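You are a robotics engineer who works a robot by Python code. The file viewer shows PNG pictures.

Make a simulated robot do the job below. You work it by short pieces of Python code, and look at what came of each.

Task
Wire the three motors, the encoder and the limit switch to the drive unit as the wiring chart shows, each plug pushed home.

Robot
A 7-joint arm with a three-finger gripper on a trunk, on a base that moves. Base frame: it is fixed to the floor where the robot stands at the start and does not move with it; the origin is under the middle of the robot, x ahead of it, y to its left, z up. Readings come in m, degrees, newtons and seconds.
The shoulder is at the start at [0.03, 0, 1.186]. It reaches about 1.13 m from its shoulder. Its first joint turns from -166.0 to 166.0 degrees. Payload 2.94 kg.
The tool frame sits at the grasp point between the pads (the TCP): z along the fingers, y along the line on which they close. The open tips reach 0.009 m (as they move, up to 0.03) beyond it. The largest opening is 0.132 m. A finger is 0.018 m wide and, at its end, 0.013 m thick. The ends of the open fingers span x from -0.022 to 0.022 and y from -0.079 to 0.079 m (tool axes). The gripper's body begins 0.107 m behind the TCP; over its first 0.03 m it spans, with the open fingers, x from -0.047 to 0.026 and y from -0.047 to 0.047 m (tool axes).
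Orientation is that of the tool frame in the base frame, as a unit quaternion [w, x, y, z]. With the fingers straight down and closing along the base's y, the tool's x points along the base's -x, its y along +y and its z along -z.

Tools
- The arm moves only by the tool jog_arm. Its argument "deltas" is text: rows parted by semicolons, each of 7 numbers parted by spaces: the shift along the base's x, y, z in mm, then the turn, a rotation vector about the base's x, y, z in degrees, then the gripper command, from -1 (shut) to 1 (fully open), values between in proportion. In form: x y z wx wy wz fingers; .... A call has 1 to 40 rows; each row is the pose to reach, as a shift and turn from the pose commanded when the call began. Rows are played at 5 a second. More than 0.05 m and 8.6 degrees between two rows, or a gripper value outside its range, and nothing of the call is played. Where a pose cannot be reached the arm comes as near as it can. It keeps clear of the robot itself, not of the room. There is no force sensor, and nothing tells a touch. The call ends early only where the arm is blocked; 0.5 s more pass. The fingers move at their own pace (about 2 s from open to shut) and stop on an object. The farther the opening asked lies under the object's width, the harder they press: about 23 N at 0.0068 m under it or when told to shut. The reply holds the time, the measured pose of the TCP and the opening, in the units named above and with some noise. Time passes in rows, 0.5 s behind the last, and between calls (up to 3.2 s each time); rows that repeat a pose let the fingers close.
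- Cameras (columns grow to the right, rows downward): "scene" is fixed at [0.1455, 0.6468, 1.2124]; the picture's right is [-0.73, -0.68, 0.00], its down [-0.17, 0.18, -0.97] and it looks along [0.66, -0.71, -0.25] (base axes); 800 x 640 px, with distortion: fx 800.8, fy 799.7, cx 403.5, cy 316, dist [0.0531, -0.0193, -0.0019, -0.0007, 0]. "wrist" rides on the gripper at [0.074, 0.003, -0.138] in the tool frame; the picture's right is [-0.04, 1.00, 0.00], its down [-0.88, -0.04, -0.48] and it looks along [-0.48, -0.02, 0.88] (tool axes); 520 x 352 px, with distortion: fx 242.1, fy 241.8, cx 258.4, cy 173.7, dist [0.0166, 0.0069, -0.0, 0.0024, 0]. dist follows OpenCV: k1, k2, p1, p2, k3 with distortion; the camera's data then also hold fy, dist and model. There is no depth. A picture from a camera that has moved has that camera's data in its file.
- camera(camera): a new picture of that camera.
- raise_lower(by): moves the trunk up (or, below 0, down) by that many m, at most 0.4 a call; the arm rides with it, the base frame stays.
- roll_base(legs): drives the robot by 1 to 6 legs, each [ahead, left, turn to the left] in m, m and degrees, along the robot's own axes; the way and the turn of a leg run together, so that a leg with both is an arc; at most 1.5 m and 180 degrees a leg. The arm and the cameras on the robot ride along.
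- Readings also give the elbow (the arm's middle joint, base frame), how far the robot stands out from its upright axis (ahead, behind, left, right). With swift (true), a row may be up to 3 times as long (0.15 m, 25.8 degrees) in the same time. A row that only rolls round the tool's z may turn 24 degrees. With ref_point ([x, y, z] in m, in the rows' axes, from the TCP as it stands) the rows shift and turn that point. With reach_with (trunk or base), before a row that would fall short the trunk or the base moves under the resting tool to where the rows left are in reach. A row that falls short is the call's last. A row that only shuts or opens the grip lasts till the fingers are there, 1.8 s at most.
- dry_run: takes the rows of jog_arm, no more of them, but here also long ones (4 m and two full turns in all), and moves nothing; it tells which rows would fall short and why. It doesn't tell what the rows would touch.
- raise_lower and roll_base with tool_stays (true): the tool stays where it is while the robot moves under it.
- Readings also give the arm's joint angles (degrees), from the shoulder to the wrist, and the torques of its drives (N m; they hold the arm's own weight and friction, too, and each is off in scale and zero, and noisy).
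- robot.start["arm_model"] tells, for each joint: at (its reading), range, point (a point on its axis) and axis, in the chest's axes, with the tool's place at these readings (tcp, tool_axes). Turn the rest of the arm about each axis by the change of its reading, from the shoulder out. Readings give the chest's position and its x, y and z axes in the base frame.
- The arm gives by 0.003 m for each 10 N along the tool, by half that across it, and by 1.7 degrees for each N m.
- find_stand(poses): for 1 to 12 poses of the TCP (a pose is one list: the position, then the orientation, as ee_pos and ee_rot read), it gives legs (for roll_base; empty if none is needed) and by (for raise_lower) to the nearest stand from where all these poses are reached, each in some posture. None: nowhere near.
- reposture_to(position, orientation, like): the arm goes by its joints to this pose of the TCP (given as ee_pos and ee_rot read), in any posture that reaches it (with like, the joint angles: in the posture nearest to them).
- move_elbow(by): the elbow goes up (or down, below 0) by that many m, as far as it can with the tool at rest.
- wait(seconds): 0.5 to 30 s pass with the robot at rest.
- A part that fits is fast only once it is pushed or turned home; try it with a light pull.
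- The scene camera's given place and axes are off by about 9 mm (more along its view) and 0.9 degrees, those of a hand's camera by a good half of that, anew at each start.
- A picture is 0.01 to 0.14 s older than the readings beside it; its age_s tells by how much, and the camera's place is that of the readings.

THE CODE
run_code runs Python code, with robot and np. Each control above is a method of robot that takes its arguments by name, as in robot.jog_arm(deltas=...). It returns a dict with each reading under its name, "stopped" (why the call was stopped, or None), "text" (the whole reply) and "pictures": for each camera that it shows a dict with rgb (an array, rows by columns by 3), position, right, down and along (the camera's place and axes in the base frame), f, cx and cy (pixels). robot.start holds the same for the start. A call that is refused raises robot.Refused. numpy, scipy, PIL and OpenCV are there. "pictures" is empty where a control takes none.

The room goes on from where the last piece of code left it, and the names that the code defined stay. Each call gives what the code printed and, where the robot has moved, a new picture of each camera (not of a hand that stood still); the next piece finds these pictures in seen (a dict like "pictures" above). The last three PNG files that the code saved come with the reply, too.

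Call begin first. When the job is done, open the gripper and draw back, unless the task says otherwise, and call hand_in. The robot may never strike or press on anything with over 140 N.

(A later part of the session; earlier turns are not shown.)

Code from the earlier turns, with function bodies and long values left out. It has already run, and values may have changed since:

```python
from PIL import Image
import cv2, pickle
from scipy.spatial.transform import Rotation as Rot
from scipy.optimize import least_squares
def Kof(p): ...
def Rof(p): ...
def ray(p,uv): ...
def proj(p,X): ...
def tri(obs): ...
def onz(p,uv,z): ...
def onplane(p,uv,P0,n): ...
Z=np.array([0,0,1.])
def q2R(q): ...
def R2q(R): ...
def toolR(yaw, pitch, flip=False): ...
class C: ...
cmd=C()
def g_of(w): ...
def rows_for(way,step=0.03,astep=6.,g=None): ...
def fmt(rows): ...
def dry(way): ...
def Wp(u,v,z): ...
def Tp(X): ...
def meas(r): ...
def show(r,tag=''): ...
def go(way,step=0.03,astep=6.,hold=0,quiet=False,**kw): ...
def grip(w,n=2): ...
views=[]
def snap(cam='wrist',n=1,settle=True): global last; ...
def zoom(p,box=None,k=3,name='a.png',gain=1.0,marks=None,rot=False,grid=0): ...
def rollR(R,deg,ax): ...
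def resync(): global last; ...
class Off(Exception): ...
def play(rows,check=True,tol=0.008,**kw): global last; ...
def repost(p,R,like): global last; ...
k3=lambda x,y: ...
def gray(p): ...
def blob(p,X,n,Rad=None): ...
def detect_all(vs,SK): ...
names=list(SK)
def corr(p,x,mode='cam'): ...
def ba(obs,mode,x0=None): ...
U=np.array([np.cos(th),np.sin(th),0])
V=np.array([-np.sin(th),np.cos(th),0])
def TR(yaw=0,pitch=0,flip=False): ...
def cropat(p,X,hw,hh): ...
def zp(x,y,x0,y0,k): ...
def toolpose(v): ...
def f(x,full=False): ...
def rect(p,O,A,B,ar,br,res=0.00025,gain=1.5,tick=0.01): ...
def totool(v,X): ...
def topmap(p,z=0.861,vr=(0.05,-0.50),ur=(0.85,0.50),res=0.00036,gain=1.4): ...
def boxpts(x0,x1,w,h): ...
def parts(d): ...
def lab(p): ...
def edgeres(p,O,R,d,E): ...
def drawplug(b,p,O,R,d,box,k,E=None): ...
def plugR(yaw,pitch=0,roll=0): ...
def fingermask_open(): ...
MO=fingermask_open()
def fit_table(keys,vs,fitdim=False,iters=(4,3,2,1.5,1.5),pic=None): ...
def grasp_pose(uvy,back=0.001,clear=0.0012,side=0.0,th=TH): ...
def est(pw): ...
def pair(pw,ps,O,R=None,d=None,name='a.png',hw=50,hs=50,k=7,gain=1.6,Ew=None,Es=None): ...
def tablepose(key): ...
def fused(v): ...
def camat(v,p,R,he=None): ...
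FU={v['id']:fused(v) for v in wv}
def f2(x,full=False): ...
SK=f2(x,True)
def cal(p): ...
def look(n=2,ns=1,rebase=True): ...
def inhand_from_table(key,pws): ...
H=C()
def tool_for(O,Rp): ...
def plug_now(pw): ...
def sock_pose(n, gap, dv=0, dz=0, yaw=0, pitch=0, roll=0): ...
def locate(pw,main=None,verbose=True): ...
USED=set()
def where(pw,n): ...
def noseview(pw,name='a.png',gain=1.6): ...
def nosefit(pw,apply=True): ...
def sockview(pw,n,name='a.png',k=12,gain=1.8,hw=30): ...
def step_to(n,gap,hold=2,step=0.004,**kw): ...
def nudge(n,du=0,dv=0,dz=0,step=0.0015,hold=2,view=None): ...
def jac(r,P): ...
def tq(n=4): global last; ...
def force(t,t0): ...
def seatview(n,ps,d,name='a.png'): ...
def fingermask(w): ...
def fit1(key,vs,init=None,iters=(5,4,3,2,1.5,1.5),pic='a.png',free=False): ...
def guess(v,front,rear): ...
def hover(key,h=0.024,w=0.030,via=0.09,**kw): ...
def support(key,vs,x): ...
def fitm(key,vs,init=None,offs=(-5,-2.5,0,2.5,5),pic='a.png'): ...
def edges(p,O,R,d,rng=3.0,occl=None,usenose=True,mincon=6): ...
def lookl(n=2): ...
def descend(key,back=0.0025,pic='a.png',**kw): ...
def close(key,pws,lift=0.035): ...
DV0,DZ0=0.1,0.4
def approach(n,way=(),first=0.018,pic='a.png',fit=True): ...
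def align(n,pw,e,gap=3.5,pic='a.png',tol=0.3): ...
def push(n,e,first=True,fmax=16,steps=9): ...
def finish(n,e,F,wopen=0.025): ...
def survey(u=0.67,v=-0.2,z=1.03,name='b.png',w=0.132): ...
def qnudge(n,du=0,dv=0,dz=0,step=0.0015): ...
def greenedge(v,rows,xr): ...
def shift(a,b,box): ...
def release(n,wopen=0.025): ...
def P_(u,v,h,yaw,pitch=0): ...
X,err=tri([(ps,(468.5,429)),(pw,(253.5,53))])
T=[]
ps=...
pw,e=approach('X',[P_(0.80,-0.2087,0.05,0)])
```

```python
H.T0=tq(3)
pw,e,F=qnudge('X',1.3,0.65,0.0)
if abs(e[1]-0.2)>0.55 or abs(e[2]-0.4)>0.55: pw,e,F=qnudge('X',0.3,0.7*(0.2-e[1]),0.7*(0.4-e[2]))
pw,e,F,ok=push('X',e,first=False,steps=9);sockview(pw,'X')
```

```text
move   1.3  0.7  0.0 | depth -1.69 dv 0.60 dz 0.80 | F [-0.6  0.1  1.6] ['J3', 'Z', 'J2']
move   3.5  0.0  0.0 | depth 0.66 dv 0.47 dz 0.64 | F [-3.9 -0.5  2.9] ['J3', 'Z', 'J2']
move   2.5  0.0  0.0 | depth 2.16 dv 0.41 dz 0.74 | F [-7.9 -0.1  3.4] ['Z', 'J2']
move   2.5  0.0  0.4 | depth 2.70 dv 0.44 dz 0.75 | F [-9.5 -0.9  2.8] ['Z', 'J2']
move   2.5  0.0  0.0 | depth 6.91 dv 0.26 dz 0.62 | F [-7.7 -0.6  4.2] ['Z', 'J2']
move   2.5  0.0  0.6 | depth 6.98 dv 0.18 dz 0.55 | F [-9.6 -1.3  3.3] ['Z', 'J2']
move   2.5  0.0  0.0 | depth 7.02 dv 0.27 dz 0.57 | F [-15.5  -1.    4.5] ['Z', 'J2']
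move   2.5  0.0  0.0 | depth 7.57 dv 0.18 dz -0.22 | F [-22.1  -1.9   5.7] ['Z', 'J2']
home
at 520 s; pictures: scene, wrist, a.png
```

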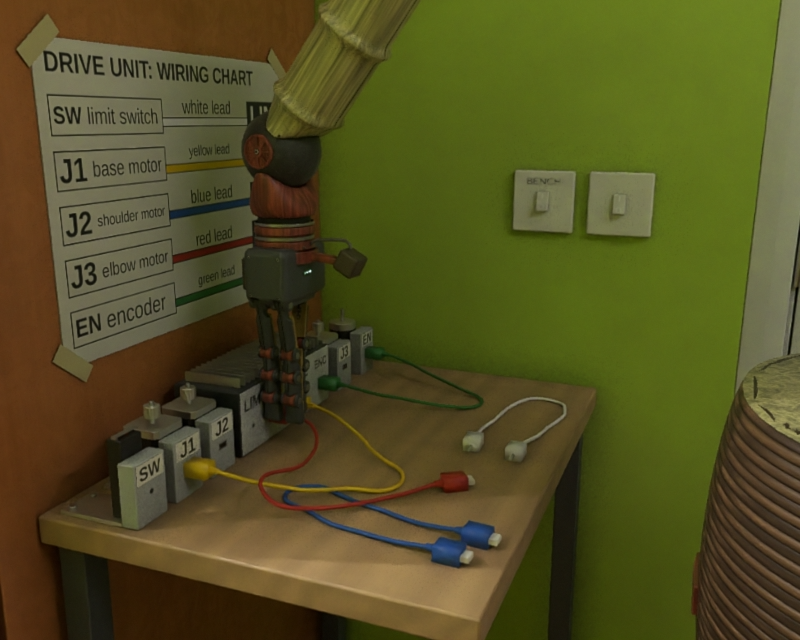

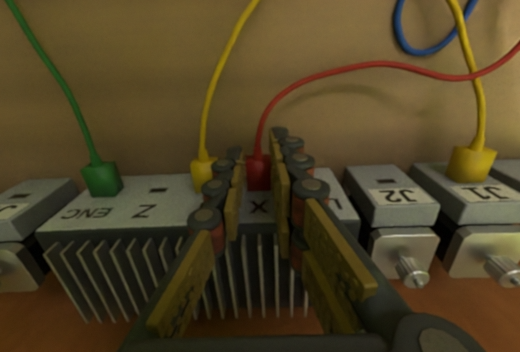

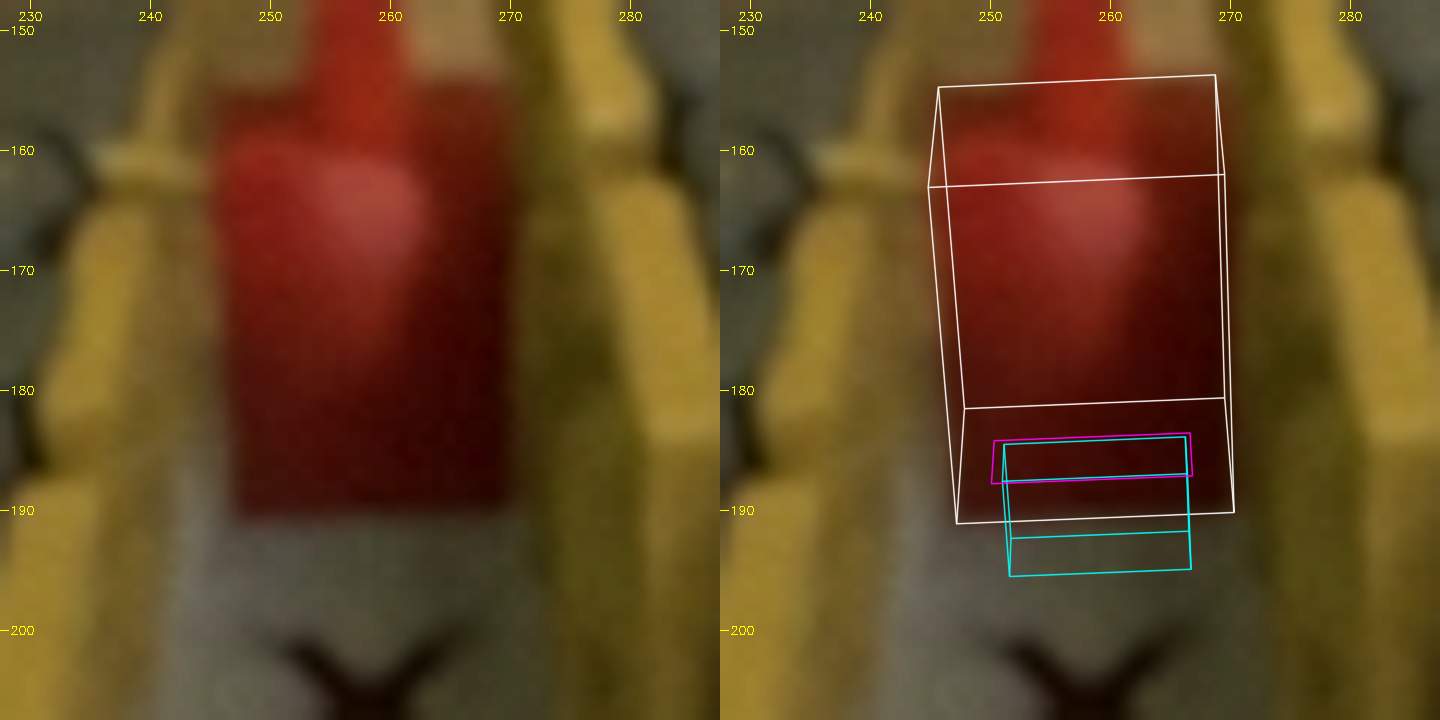

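```python
def finish(n,e,F,wopen=0.024):
    pw0,e,F=qnudge(n,F[0]/2.25,0,0,step=0.003)
    pw1,e,F=qnudge(n,(F[0]-3.5)/2.25,float(np.clip(F[1]*0.25,-0.8,0.8)),float(np.clip((F[2]+2)*0.25,-0.8,0.8)))
    if F[0]<2.3: pw1,e,F=qnudge(n,(F[0]-3.5)/2.25,0,0)
    sh=shift(pw0,pw1,(243,194,274,218));print('pull test: face moved',sh,'px at %.1f N'%F[0]);held=abs(sh[1])<0.6 and F[0]>2.0
    pw,e,F=qnudge(n,(F[0]+10)/2.25,0,0,step=0.003)
    pw,e,F=qnudge(n,(F[0]+1.5)/2.25,0,0,step=0.003)
    if not held: print('NOT held');return False
    return release(n,wopen)
if finish('X',e,F):
    pw,ps=survey(0.63,-0.17,1.0);seatview('X',ps,H.d)
```

```text
move  -9.8  0.0  0.0 | depth 7.35 dv 0.23 dz 0.32 | F [-1.   0.3 -4.4] ['Z', 'J2']
move  -2.0  0.1 -0.6 | depth 7.34 dv 0.20 dz 0.49 | F [ 4.1 -0.2 -4. ] ['Z', 'J2']
pull test: face moved [-0.0319  0.082 ] px at 4.1 N
move   6.2  0.0  0.0 | depth 7.42 dv 0.14 dz 0.34 | F [-7.8 -0.4  1.9] ['Z', 'J2']
move  -2.8  0.0  0.0 | depth 7.36 dv 0.17 dz 0.53 | F [-4.   1.1 -0.3] ['Z', 'J2']
grip t 531.8 T [ 0.8082 -0.2073  0.9077] err mm [1.5 0.9 0.9] rot err [ 0.25 -0.46 -0.01] w 0.024 q [6.7, 26.1, 32.6, 82.6, 0.5, 36.9, -7.8] stop None
TCP [ 0.6311 -0.1698  1.0015] -cmd [1.1 0.2 1.5] rot [-0.11 -0.22  0.04] w 0.1316
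at 537 s; pictures: scene, wrist, b.png, a.png
```

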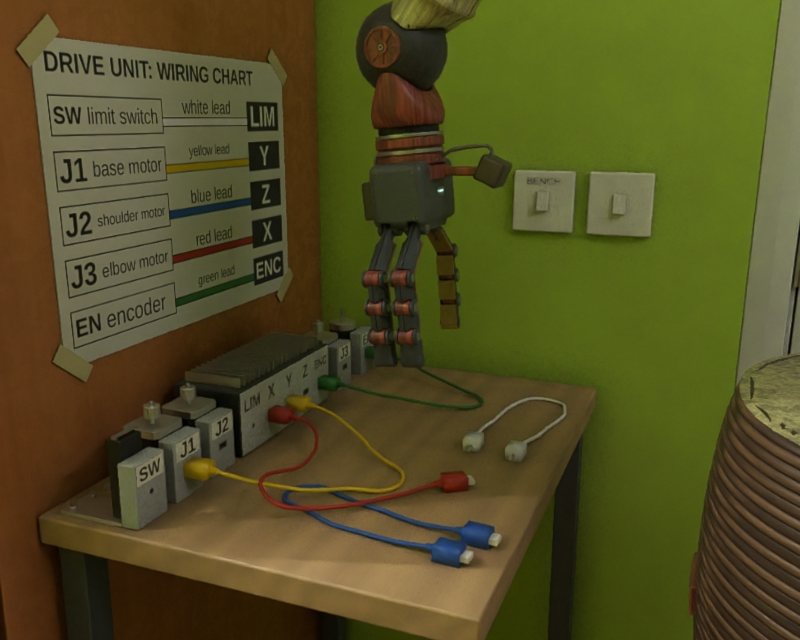

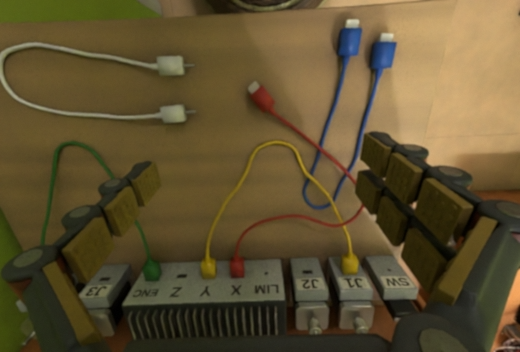

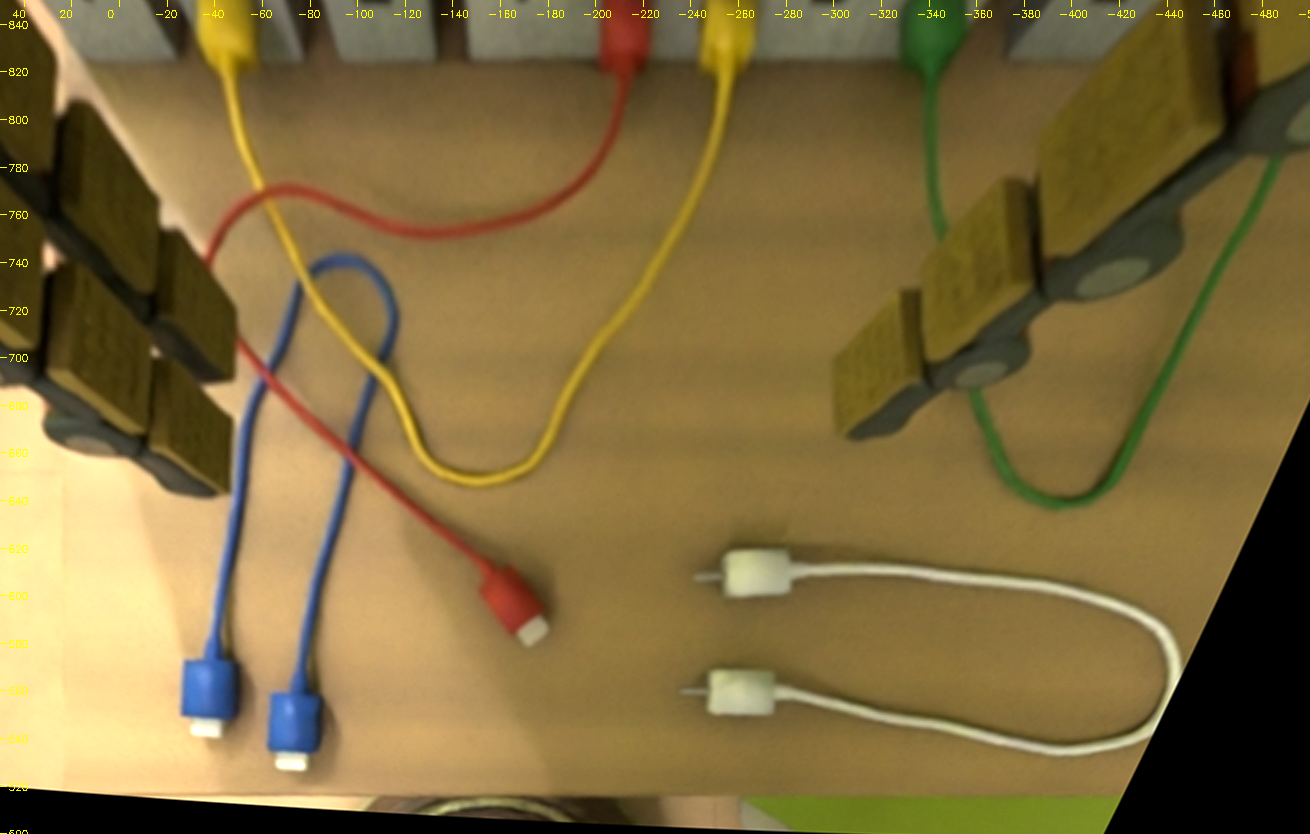

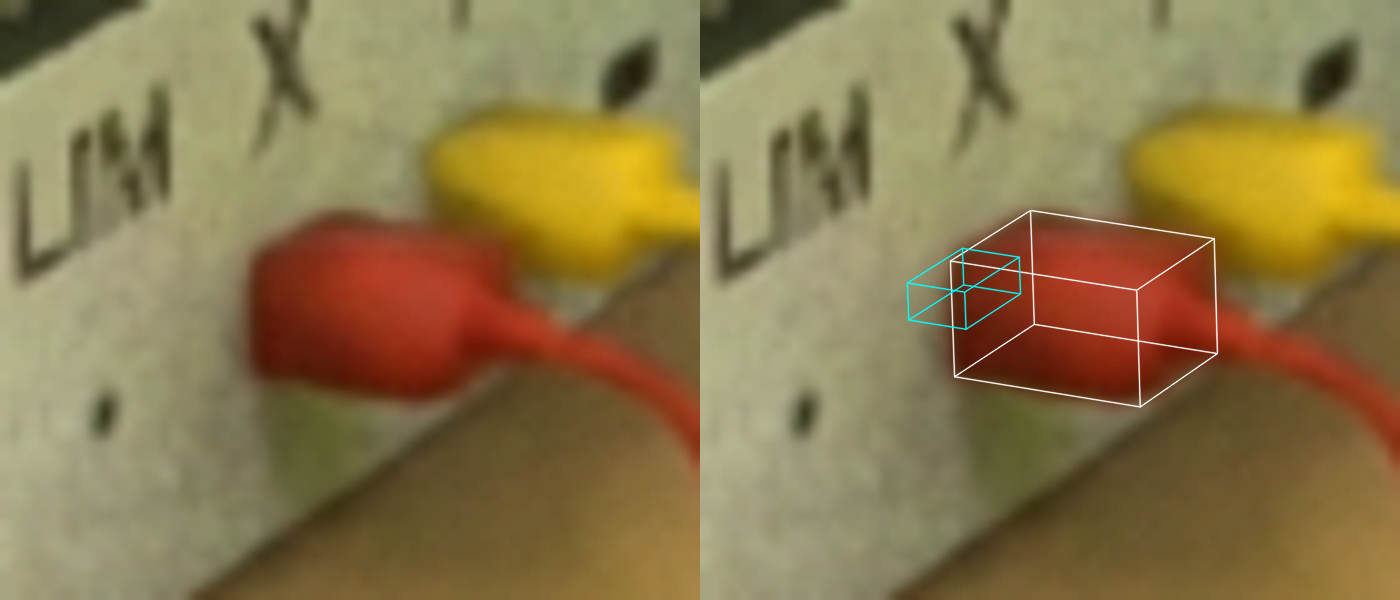

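```python
pw_a,ps_a=pw,ps
key='red1';fitm(key,[pw,ps],guess(pw,(255,89),(268,106)),offs=(-2,0,2),pic=None)
fit1(key,[pw,ps],iters=(1.5,1.5),pic=None,free=True)
grip(0.03,n=3)
pw=hover(key,back=0.002,w=0.03,via=0.10);fitm(key,[pw,pw_a,ps_a],offs=(-1,0,1),pic='b.png')
pws=descend(key,back=0.002)
```

```text
[np.float64(48.6), np.float64(48.6), np.float64(48.6)]
red1 [   0.5886   -0.171  -144.0585   -0.       -0.0001   -0.    ] rms 0.20 [38, 51]
red1 [   0.5886   -0.1714 -144.2821   -0.0005   -0.1584   -1.7367] rms 0.13 [39, 51]
grip t 538.7 T [ 0.6323 -0.1702  1.0028] err mm [ 1.2 -0.4  1.3] rot err [ 0.04 -0.05 -0.03] w 0.0295 q [4.2, 1.8, 34.4, 106.3, -0.8, 42.9, -4.3] stop None
TCP [ 0.6098 -0.1553  0.9063] -cmd [-0.2  0.2 -0.5] rot [-0.02  0.27  0.19] w 0.0295
[np.float64(82.5), np.float64(82.5), np.float64(82.5)]
red1 [   0.5886   -0.1708 -142.8848   -0.       -0.        0.    ] rms 0.22 [66, 38, 51]
TCP [ 0.609  -0.1547  0.8828] -cmd [-0.6  0.2 -0.5] w 0.0295 []
red1 [   0.5885   -0.1705 -143.6507    0.       -0.        0.    ] rms 0.12 [74]
grasp error (tool mm) [ 0.5  0.4 -0. ]
red1 [   0.5885   -0.1705 -143.6376    0.       -0.        0.    ] rms 0.12 [74]
at 548 s; pictures: scene, wrist, b.png, a.png
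```

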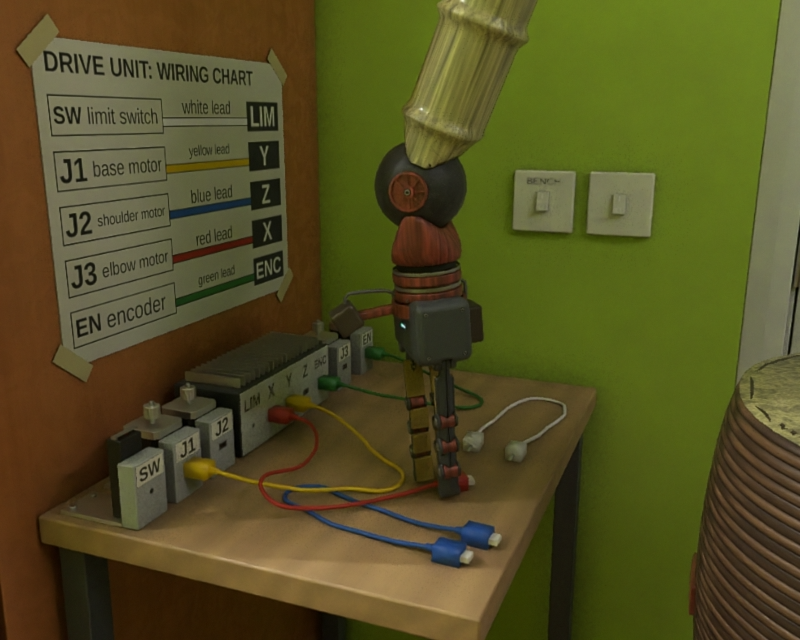

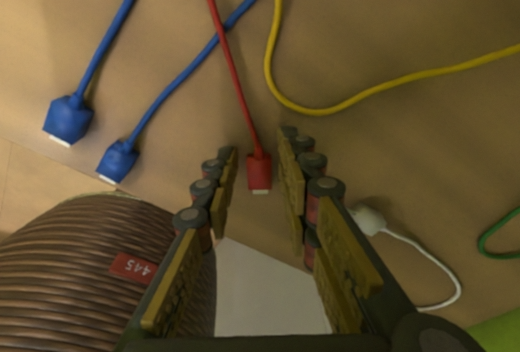

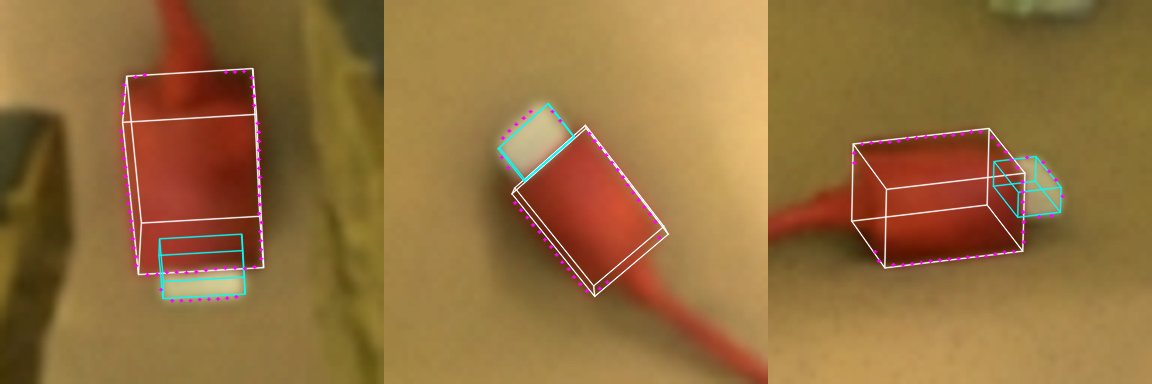

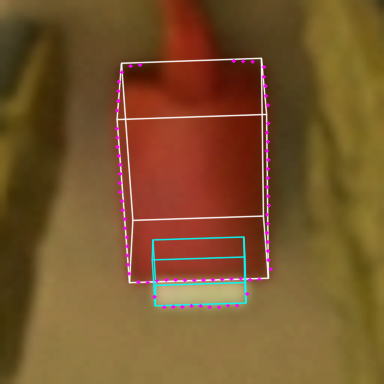

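```python
close(key,pws,lift=0.04)
go([P_(0.61,-0.23,0.11,-115),P_(0.66,-0.31,0.12,-65),P_(0.75,-0.38,0.09,-20)],step=0.012,quiet=True)
def align(n,pw,e,gap=3.5,pic='a.png',tol=0.4):
    for i in range(3):
        c=np.array([-gap,DV0,DZ0])-e
        if abs(c[0])<1.5 and abs(c[1])<tol and abs(c[2])<tol: break
        pw,e=nudge(n,c[0] if abs(c[0])>1.5 else 0.0,0.75*c[1],0.75*c[2],step=0.003)
    sockview(pw,n,pic);return pw,e
DV0=0.2;DZ0=0.5
pw,e=approach('J3',[P_(0.795,-0.398,0.05,0)])
```

```text
grip t 549.4 T [ 0.6116 -0.1544  0.8845] err mm [2.6 0.3 1.7] rot err [-0.07  0.16  0.15] w 0.0181 q [0.6, 7.7, 44.6, 105.5, -6.9, 26.2, 148.0] stop None
TCP [ 0.6092 -0.1545  0.8832] -cmd [0.1 0.2 0.4] w 0.0181 []
[[-23.6474   0.4121  27.0021]
 [-23.7854   0.4871  27.4291]]
in hand [-23.7164  -0.4     27.2156] pitch 5.055610071038994
locate [('Z', [-0.01, -0.05])] shift [-0.2  -0.06 -0.22]
nose tip - J3: du -16.81 dv -0.76 dz -0.18 mm; yaw -0.08 pitch 0.24 roll 0.38
nose: y centre -0.30 width 11.85 (con 3 3); tip 8.04 (model 7.50, con 3); body edge 3.50 (con 8)
locate [('Z', [0.05, 0.01])] shift [-0.02  0.32  0.2 ]
nose tip - J3: du -9.58 dv 0.51 dz 0.98 mm; yaw -0.10 pitch 0.10 roll -0.14
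locate [('Z', [-0.0, 0.09])] shift [ 0.47 -0.03  0.35]
lag [-0.26 -0.22  0.74] torques [0.33, -31.47, -24.94, -10.74, 0.14, -0.28, 0.2]
nose tip - J3: du -3.23 dv 0.55 dz -0.11 mm; yaw -0.08 pitch 0.08 roll -0.05
locate [('Z', [-0.0, 0.09])] shift [ 0.48 -0.03  0.36]
lag [-0.01 -0.28  0.45] torques [0.28, -31.23, -25.11, -10.99, 0.1, -0.2, 0.21]
nose tip - J3: du -3.22 dv 0.57 dz -0.10 mm; yaw -0.08 pitch 0.08 roll -0.04
locate [('Z', [-0.04, 0.05])] shift [ 0.34 -0.28  0.07]
lag [ 0.87  0.71 -1.4 ] torques [0.19, -31.59, -24.95, -10.94, 0.09, -0.24, 0.2]
nose tip - J3: du -4.09 dv -0.42 dz 1.76 mm; yaw -0.06 pitch 0.06 roll -0.07
at 566 s; pictures: scene, wrist, b.png, a.png
```

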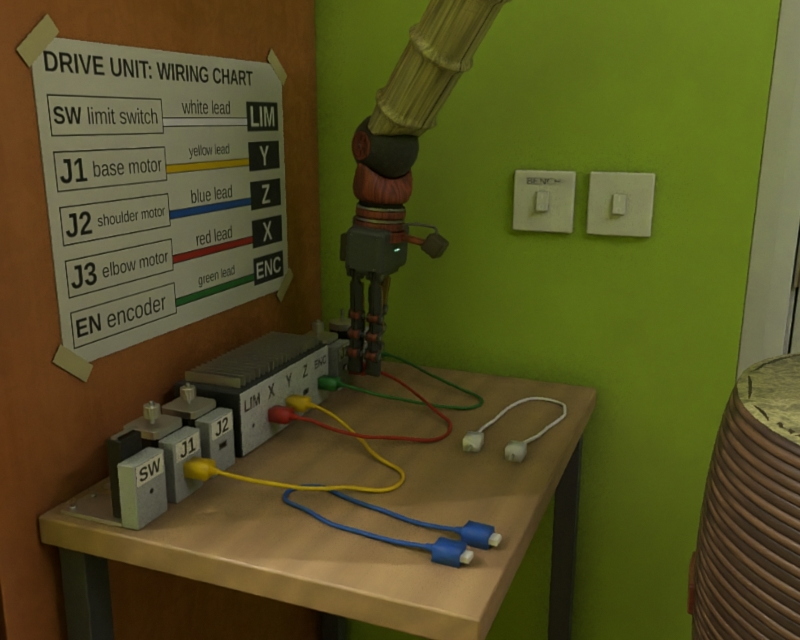

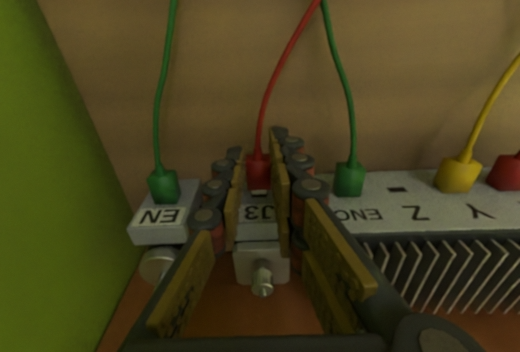

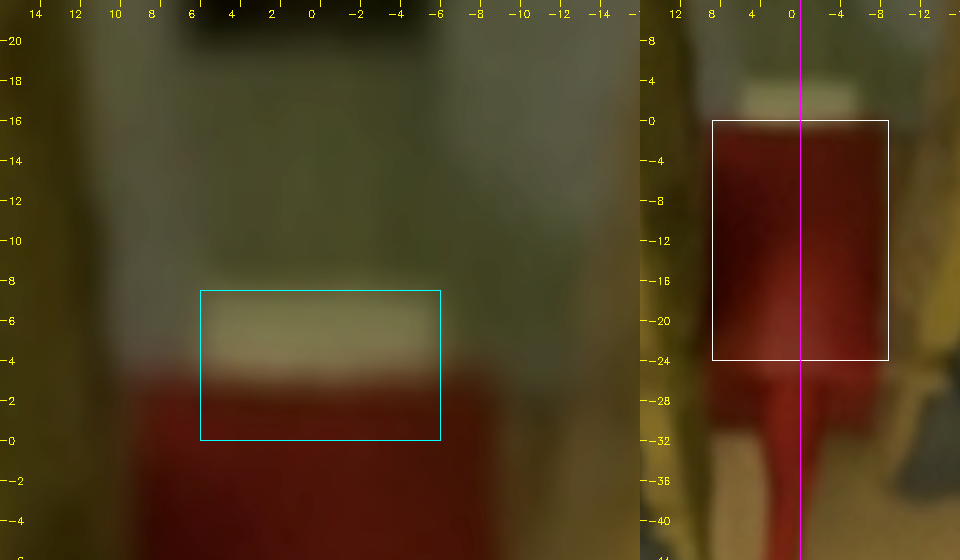

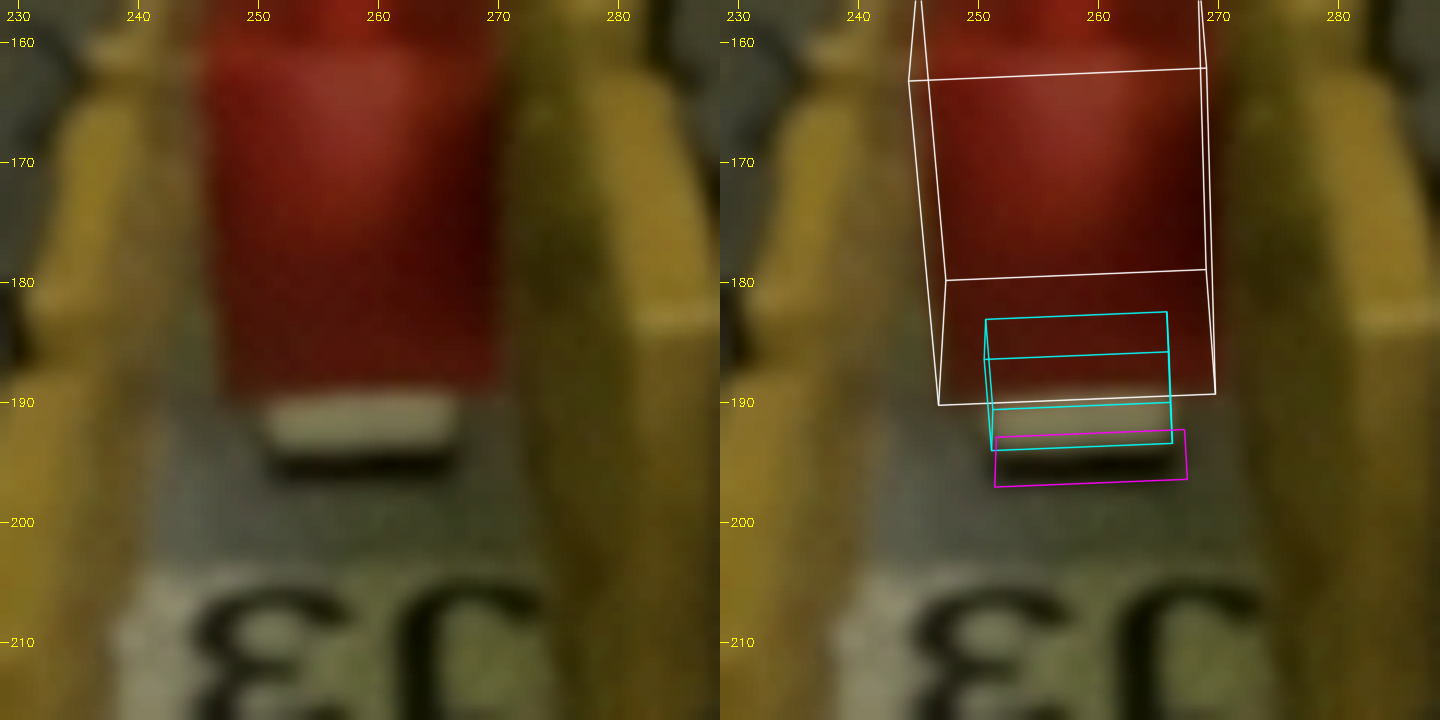

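```python
UF=Tp(SK['Y'])[0];RES=0.00025
PATCH=[]
for n in names:
    v0=Tp(SK[n])[1];small=n in('EN','J3','J2','J1','SW');zc=0.9005 if small else 0.9065;hh=0.0085 if small else (0.008 if n in('ENC','LIM') else 0.0105)
    for dv_ in ((0,) if n in 'XYZ' else (-0.008,0,0.008)): PATCH.append(dict(n=n,P=Wp(UF,v0+dv_,zc),hw=0.009,hh=hh))
def ppatch(c,pt,m=0.0,mask=None,off=(0,0)):
    a=np.arange(-pt['hw']-m,pt['hw']+m+1e-9,RES);b=np.arange(-pt['hh']-m,pt['hh']+m+1e-9,RES);A,B=np.meshgrid(a,b)
    if (pt['P']-c['position'])@c['along']<0.04: return None
    uv=proj(c,pt['P']+(A.reshape(-1,1)+off[0])*V+(B.reshape(-1,1)+off[1])*Z).astype(np.float32)
    if uv.min()<2 or uv[:,0].max()>c['rgb'].shape[1]-3 or uv[:,1].max()>c['rgb'].shape[0]-3: return None
    if mask is not None and mask[uv[:,1].round().astype(int),uv[:,0].round().astype(int)].any(): return None
    return cv2.remap(np.log(gray(c)+20),uv[:,0].reshape(A.shape),uv[:,1].reshape(A.shape),cv2.INTER_CUBIC)
def nrm(G):
    G=G-cv2.GaussianBlur(G,(0,0),20);return ((G-G.mean())/G.std()).astype(np.float32)
src=[cal(views[i]) for i in (0,1,2,3,4,5,6,7,12,13,14,15,8)]
for pt in PATCH:
    Gs=[]
    for c in src:
        dv_=pt['P']-c['position'];rr=np.linalg.norm(dv_);q=(dv_@U)/rr/rr
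        G=ppatch(c,pt,0.002,MO)
        if G is not None and q>2.3: Gs.append((q,nrm(G)))
    pt['T']=nrm(np.average([g for q,g in Gs],0,[q**2 for q,g in Gs])) if Gs else None;pt['k']=len(Gs)
print([(pt['n'],pt['k']) for pt in PATCH])
def pmatch(c,pt,mask):
    if pt['T'] is None: return None
    G=ppatch(c,pt,0.0,mask)
    if G is None: return None
    Rr=cv2.matchTemplate(pt['T'],nrm(G),cv2.TM_CCOEFF_NORMED);j,i=np.unravel_index(Rr.argmax(),Rr.shape)
    if Rr.max()<0.85 or not(0<i<Rr.shape[1]-1 and 0<j<Rr.shape[0]-1): return None
    sub=lambda a,b,c_:0.5*(a-c_)/(a-2*b+c_)
    x=i+sub(Rr[j,i-1],Rr[j,i],Rr[j,i+1])-(Rr.shape[1]-1)/2;y=j+sub(Rr[j-1,i],Rr[j,i],Rr[j+1,i])-(Rr.shape[0]-1)/2
    return proj(c,pt['P']-x*RES*V-y*RES*Z)[0]
MC=np.zeros((352,520),np.uint8)
cv2.fillPoly(MC,[np.array([(246,143),(224,143),(200,180),(184,212),(108,352),(192,352),(226,262),(238,238),(242,205)],np.int32)],1)
cv2.fillPoly(MC,[np.array([(268,124),(292,124),(318,158),(333,187),(445,345),(320,352),(290,262),(278,240),(274,205)],np.int32)],1);MC[335:]=1;MC[140:193,240:275]=1
def locate(pw,main=None,verbose=True):
    v=views[pw['id']];p0,R0=fused(v);x=np.zeros(6);mask=MC if v['w']<0.02 else fingermask(v['w'])
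    tp=lambda x:(p0+x[3:],Rot.from_rotvec(x[:3]).as_matrix()@R0)
    for it in range(2):
        c=camat(v,*tp(x));ob=[]
        for n,X in SK.items():
            if n in USED: continue
            b=blob(c,X,n)
            if b and b['ok'] and np.linalg.norm(b['uv']-proj(c,X)[0])<(2.5 if it==0 else 0.9) and abs(b['wh'][0]-(4.7 if n in('LIM','SW') else 13.2))<1.8: ob.append((n,X,b['uv'],0.15))
        for pt in PATCH:
            uv=pmatch(c,pt,mask)
            if uv is not None: ob.append((pt['n'].lower(),pt['P'],uv,0.2 if pt['n'] in 'XYZ' else 0.3))
        def ff(x):
            c=camat(v,*tp(x))
            return np.concatenate([(proj(c,X)[0]-uv)/sg for n,X,uv,sg in ob]+[x/np.array([0.0007]*3+[0.00045]*3)])
        x=least_squares(ff,x,x_scale=0.001,loss='soft_l1',f_scale=1.5).x
    c=camat(v,*tp(x))
    if verbose: print('locate',' '.join('%s(%.1f,%.1f)'%(n,*(proj(c,X)[0]-uv)) for n,X,uv,_ in ob),'shift',(Tp(x[3:])*1000).round(2))
    FU[v['id']]=tp(x);c['ob']=''.join(sorted(set(n+' ' for n,*_ in ob)));cmd.p,cmd.R=tp(x);return c
for v in [v for v in views if v['cam']=='wrist'][-5:]:
    pw=locate(cal(v),'J3');e=where(pw,'J3')
sockview(pw,'J3');
```

```text
[('EN', 0), ('EN', 0), ('EN', 0), ('J3', 4), ('J3', 5), ('J3', 5), ('ENC', 5), ('ENC', 6), ('ENC', 6), ('Z', 4), ('Y', 4), ('X', 5), ('LIM', 8), ('LIM', 7), ('LIM', 5), ('J2', 4), ('J2', 4), ('J2', 3), ('J1', 3), ('J1', 2), ('J1', 2), ('SW', 1), ('SW', 1), ('SW', 1)]
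locate Z(-0.4,0.1) j3(0.2,-0.1) z(0.1,-0.1) y(0.2,-0.1) shift [-0.37  0.2  -0.17]
nose tip - J3: du -16.43 dv -0.80 dz -0.13 mm; yaw -0.08 pitch 0.24 roll 0.37
locate Z(-0.1,0.0) j3(0.2,-0.2) z(0.0,-0.0) y(0.1,0.1) shift [-0.06  0.42  0.2 ]
nose tip - J3: du -9.62 dv 0.61 dz 0.98 mm; yaw -0.11 pitch 0.09 roll -0.14
locate Z(-0.2,0.0) j3(-0.0,-0.1) enc(-0.0,-0.1) z(0.1,-0.0) y(0.2,0.1) shift [ 0.19 -0.18  0.78]
nose tip - J3: du -3.52 dv 0.40 dz 0.32 mm; yaw -0.08 pitch 0.08 roll -0.04
locate Z(-0.2,0.0) j3(-0.0,-0.1) enc(-0.0,-0.1) z(0.0,-0.0) y(0.2,0.1) shift [ 0.18 -0.2   0.79]
nose tip - J3: du -3.52 dv 0.40 dz 0.34 mm; yaw -0.08 pitch 0.07 roll -0.04
locate Z(-0.2,0.1) j3(0.2,-0.1) enc(0.1,-0.1) z(0.1,-0.0) y(0.0,0.1) shift [ 0.43 -0.06 -0.06]
nose tip - J3: du -4.00 dv -0.20 dz 1.64 mm; yaw -0.07 pitch 0.06 roll -0.07
at 566 s; pictures: a.png
```

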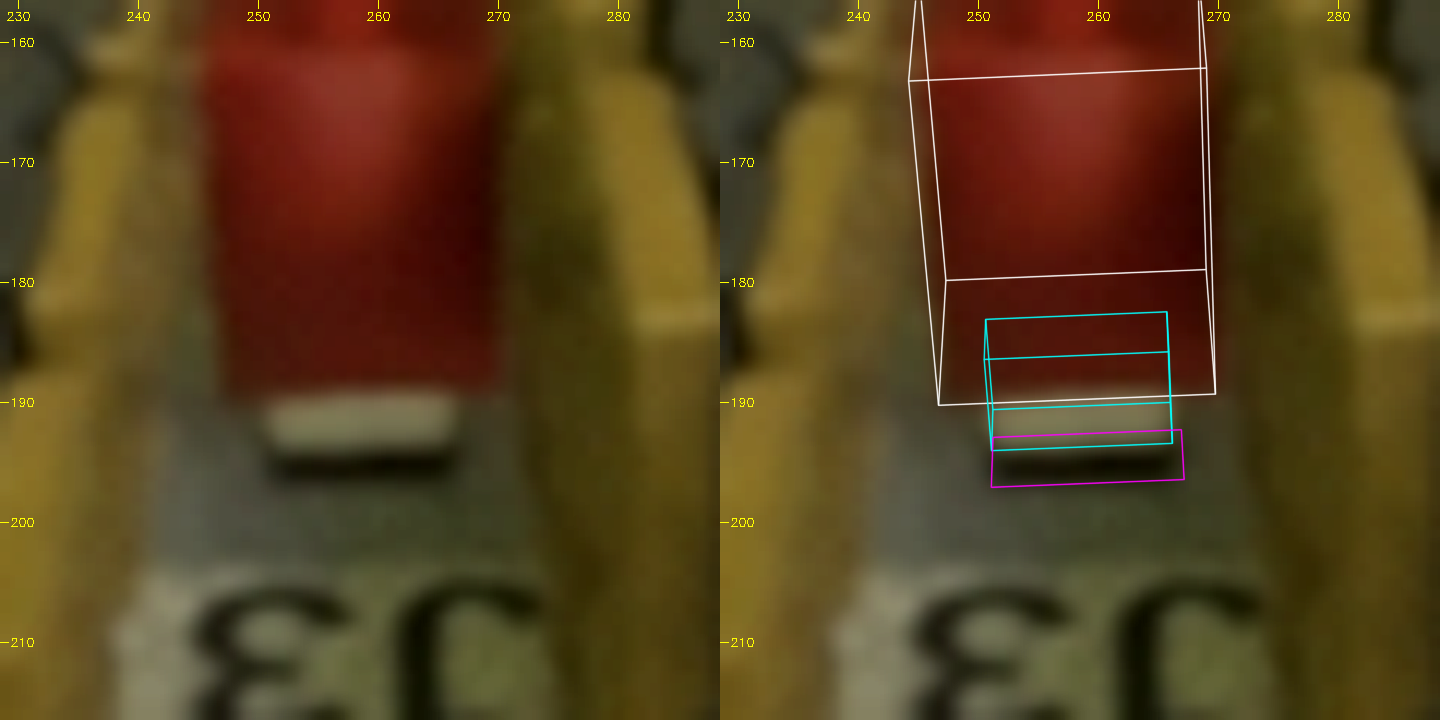

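```python
src2=src+[cal(v) for v in views if v['cam']=='wrist' and v['w']>0.13 and v['id']>60]
for pt in PATCH:
    if pt['T'] is None:
        Gs=[]
        for c in src2:
            dv_=pt['P']-c['position'];rr=np.linalg.norm(dv_);q=(dv_@U)/rr/rr;G=ppatch(c,pt,0.002,MO)
            if G is not None and q>1.9 and c['id'] in FU: Gs.append((q,nrm(G)))
        pt['T']=nrm(np.average([g for q,g in Gs],0,[q**2 for q,g in Gs])) if Gs else None;pt['k']=len(Gs)
print([(pt['n'],pt['k']) for pt in PATCH[:3]])
pw=locate(pw,'J3');e=where(pw,'J3')
H.T0=tq(3)
pw,e,F=qnudge('J3',2.0,0.8*(0.3-e[1]),0.9*(0.5-e[2]))
if abs(e[1]-0.3)>0.55 or abs(e[2]-0.5)>0.55: pw,e,F=qnudge('J3',0.6,0.7*(0.3-e[1]),0.7*(0.5-e[2]))
sockview(pw,'J3','b.png')
pw,e,F,ok=push('J3',e,first=False,steps=9);sockview(pw,'J3')
```

```text
[('EN', 2), ('EN', 2), ('EN', 2)]
locate Z(-0.3,0.1) en(0.2,-0.1) en(0.1,-0.2) j3(-0.0,-0.1) enc(-0.0,-0.0) z(0.1,0.0) y(0.1,0.1) shift [ 0.59  0.14 -0.31]
nose tip - J3: du -3.83 dv -0.00 dz 1.38 mm; yaw -0.08 pitch 0.06 roll -0.05
move   2.0  0.2 -0.8 | depth -1.57 dv 0.37 dz 0.41 | F [-0.5  0.   0.8] Z en enc j3 y z 
move   3.4  0.0  0.0 | depth 0.62 dv -0.02 dz 0.39 | F [-4.3  0.7  0.7] Z en enc j3 y z 
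move   2.5  0.0  0.0 | depth 1.66 dv -0.17 dz 0.39 | F [-6.7  0.4  0.8] Z en enc j3 y z 
move   2.5  0.0  0.0 | depth 4.98 dv -0.12 dz 0.39 | F [-7.5 -0.2  2. ] Z en enc j3 y z 
move   2.5  0.0  0.0 | depth 6.65 dv -0.13 dz 0.55 | F [-9.1 -0.3  2.4] Z en enc j3 y z 
move   2.5  0.0  0.0 | depth 6.73 dv -0.14 dz 0.35 | F [-13.7  -1.9   4.7] Z en enc j3 y z 
move   2.5 -0.5  0.4 | depth 6.82 dv -0.20 dz 0.31 | F [-19.1  -0.    4.6] Z en enc j3 y z 
home
at 585 s; pictures: scene, wrist, b.png, a.png
```

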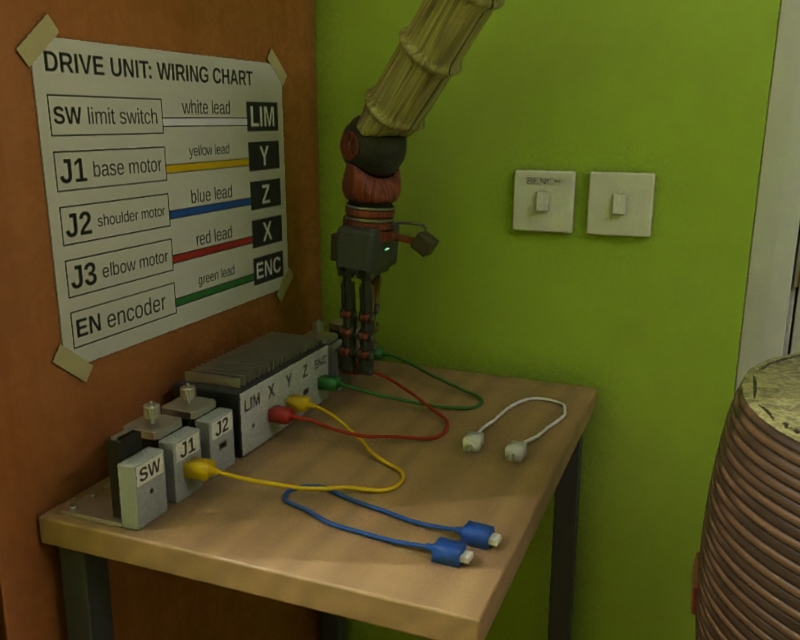

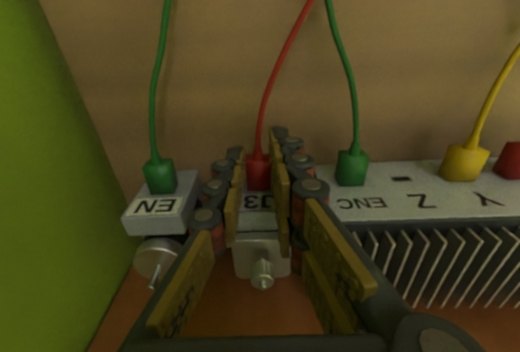

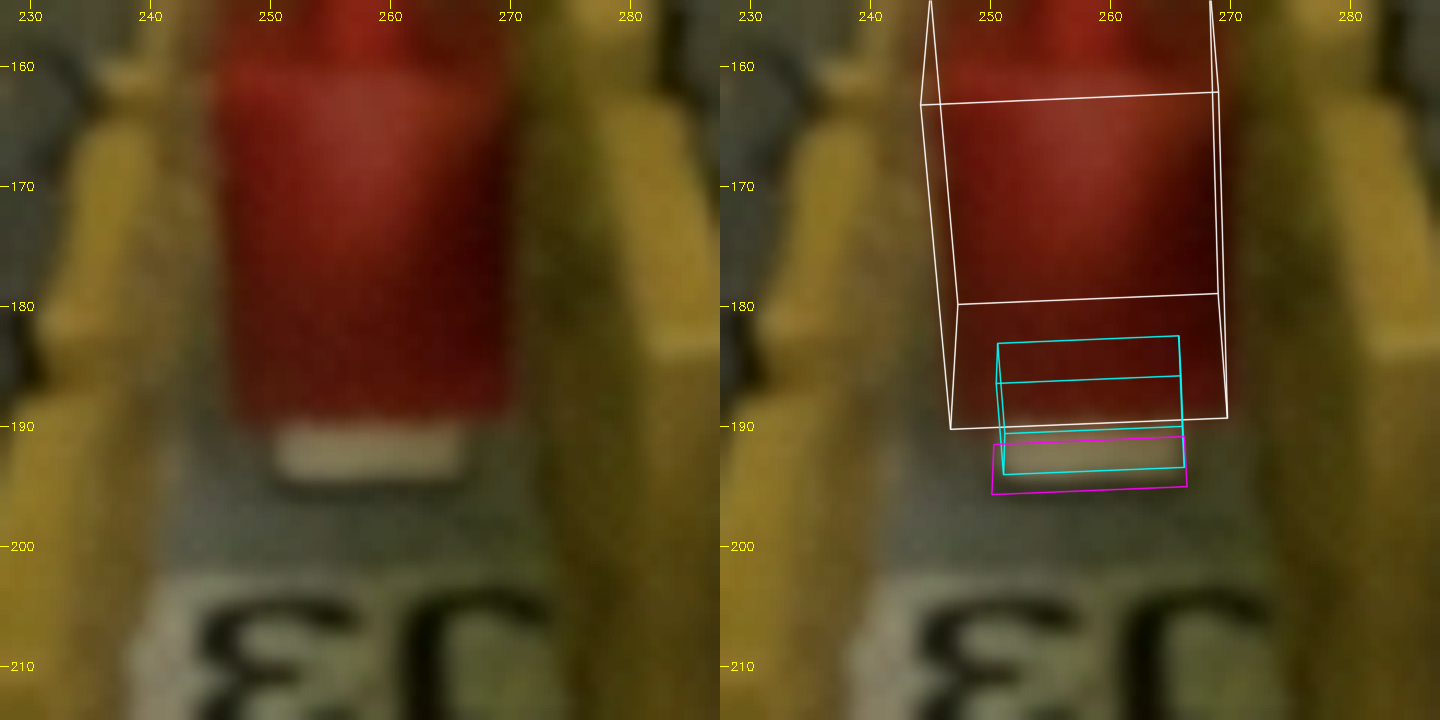

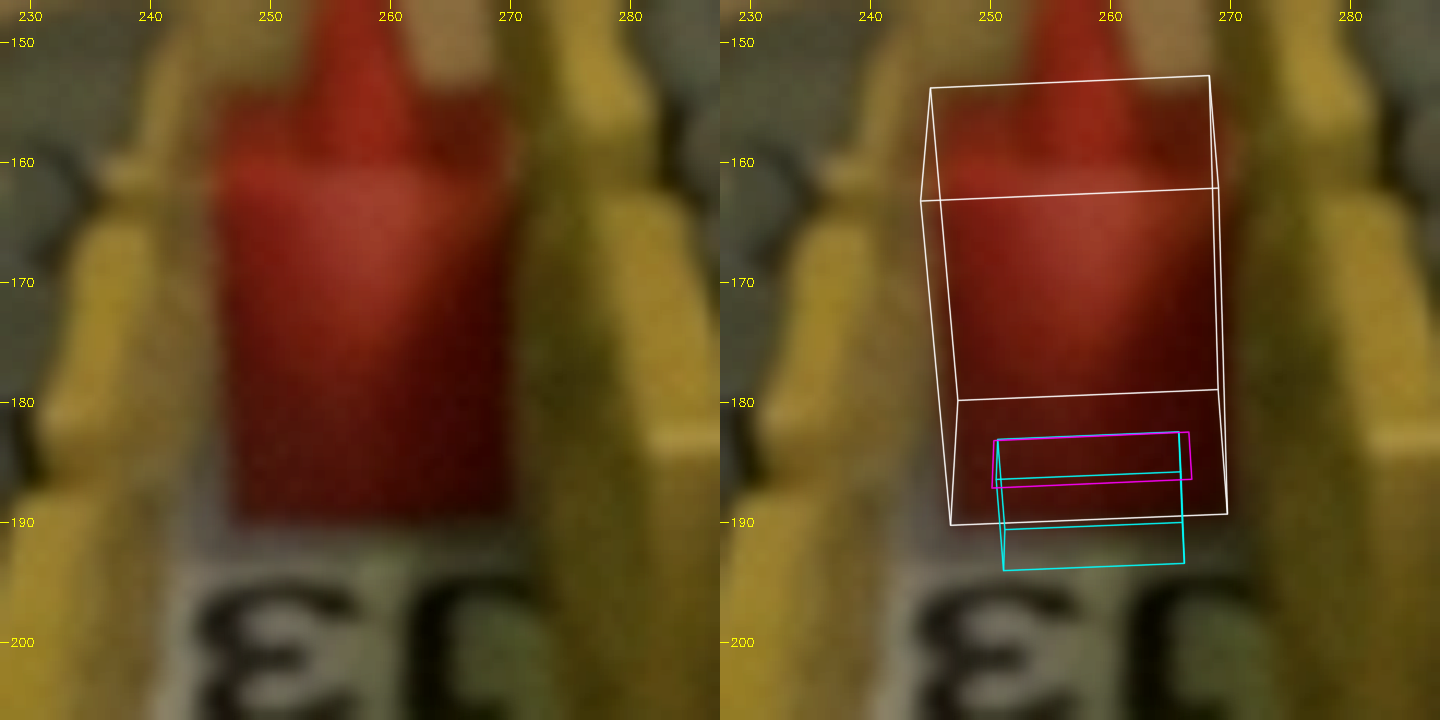

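```python
if finish('J3',e,F):
    go([(Wp(0.72,-0.3,1.0),TR(0,0))],quiet=True)
    pw,ps=survey(0.59,-0.10,0.99);seatview('J3',ps,H.d)
```

```text
move  -8.5  0.0  0.0 | depth 6.74 dv -0.24 dz 0.43 | F [-0.3  1.5 -1.3] Z en enc j3 y z 
move  -1.7  0.4  0.2 | depth 6.75 dv -0.27 dz 0.38 | F [ 6.5  1.5 -2.3] Z en enc j3 y z 
pull test: face moved [0.0124 0.2678] px at 6.5 N
move   7.3  0.0  0.0 | depth 6.84 dv -0.27 dz 0.33 | F [-12.2  -0.1   3.7] Z en enc j3 y z 
move  -4.8  0.0  0.0 | depth 6.83 dv -0.26 dz 0.45 | F [-2.8  0.3 -0.6] Z en enc j3 y z 
grip t 595.9 T [ 0.8091 -0.3986  0.9074] err mm [ 3.8 -0.6  1.7] rot err [ 0.19 -0.35 -0.  ] w 0.024 q [24.0, 31.2, 29.5, 77.6, 4.0, 36.8, -27.9] stop None
TCP [ 0.5909 -0.1001  0.9906] -cmd [ 0.9 -0.1  0.6] rot [-0.03 -0.03 -0.04] w 0.1315
at 604 s; pictures: scene, wrist, b.png, a.png
```

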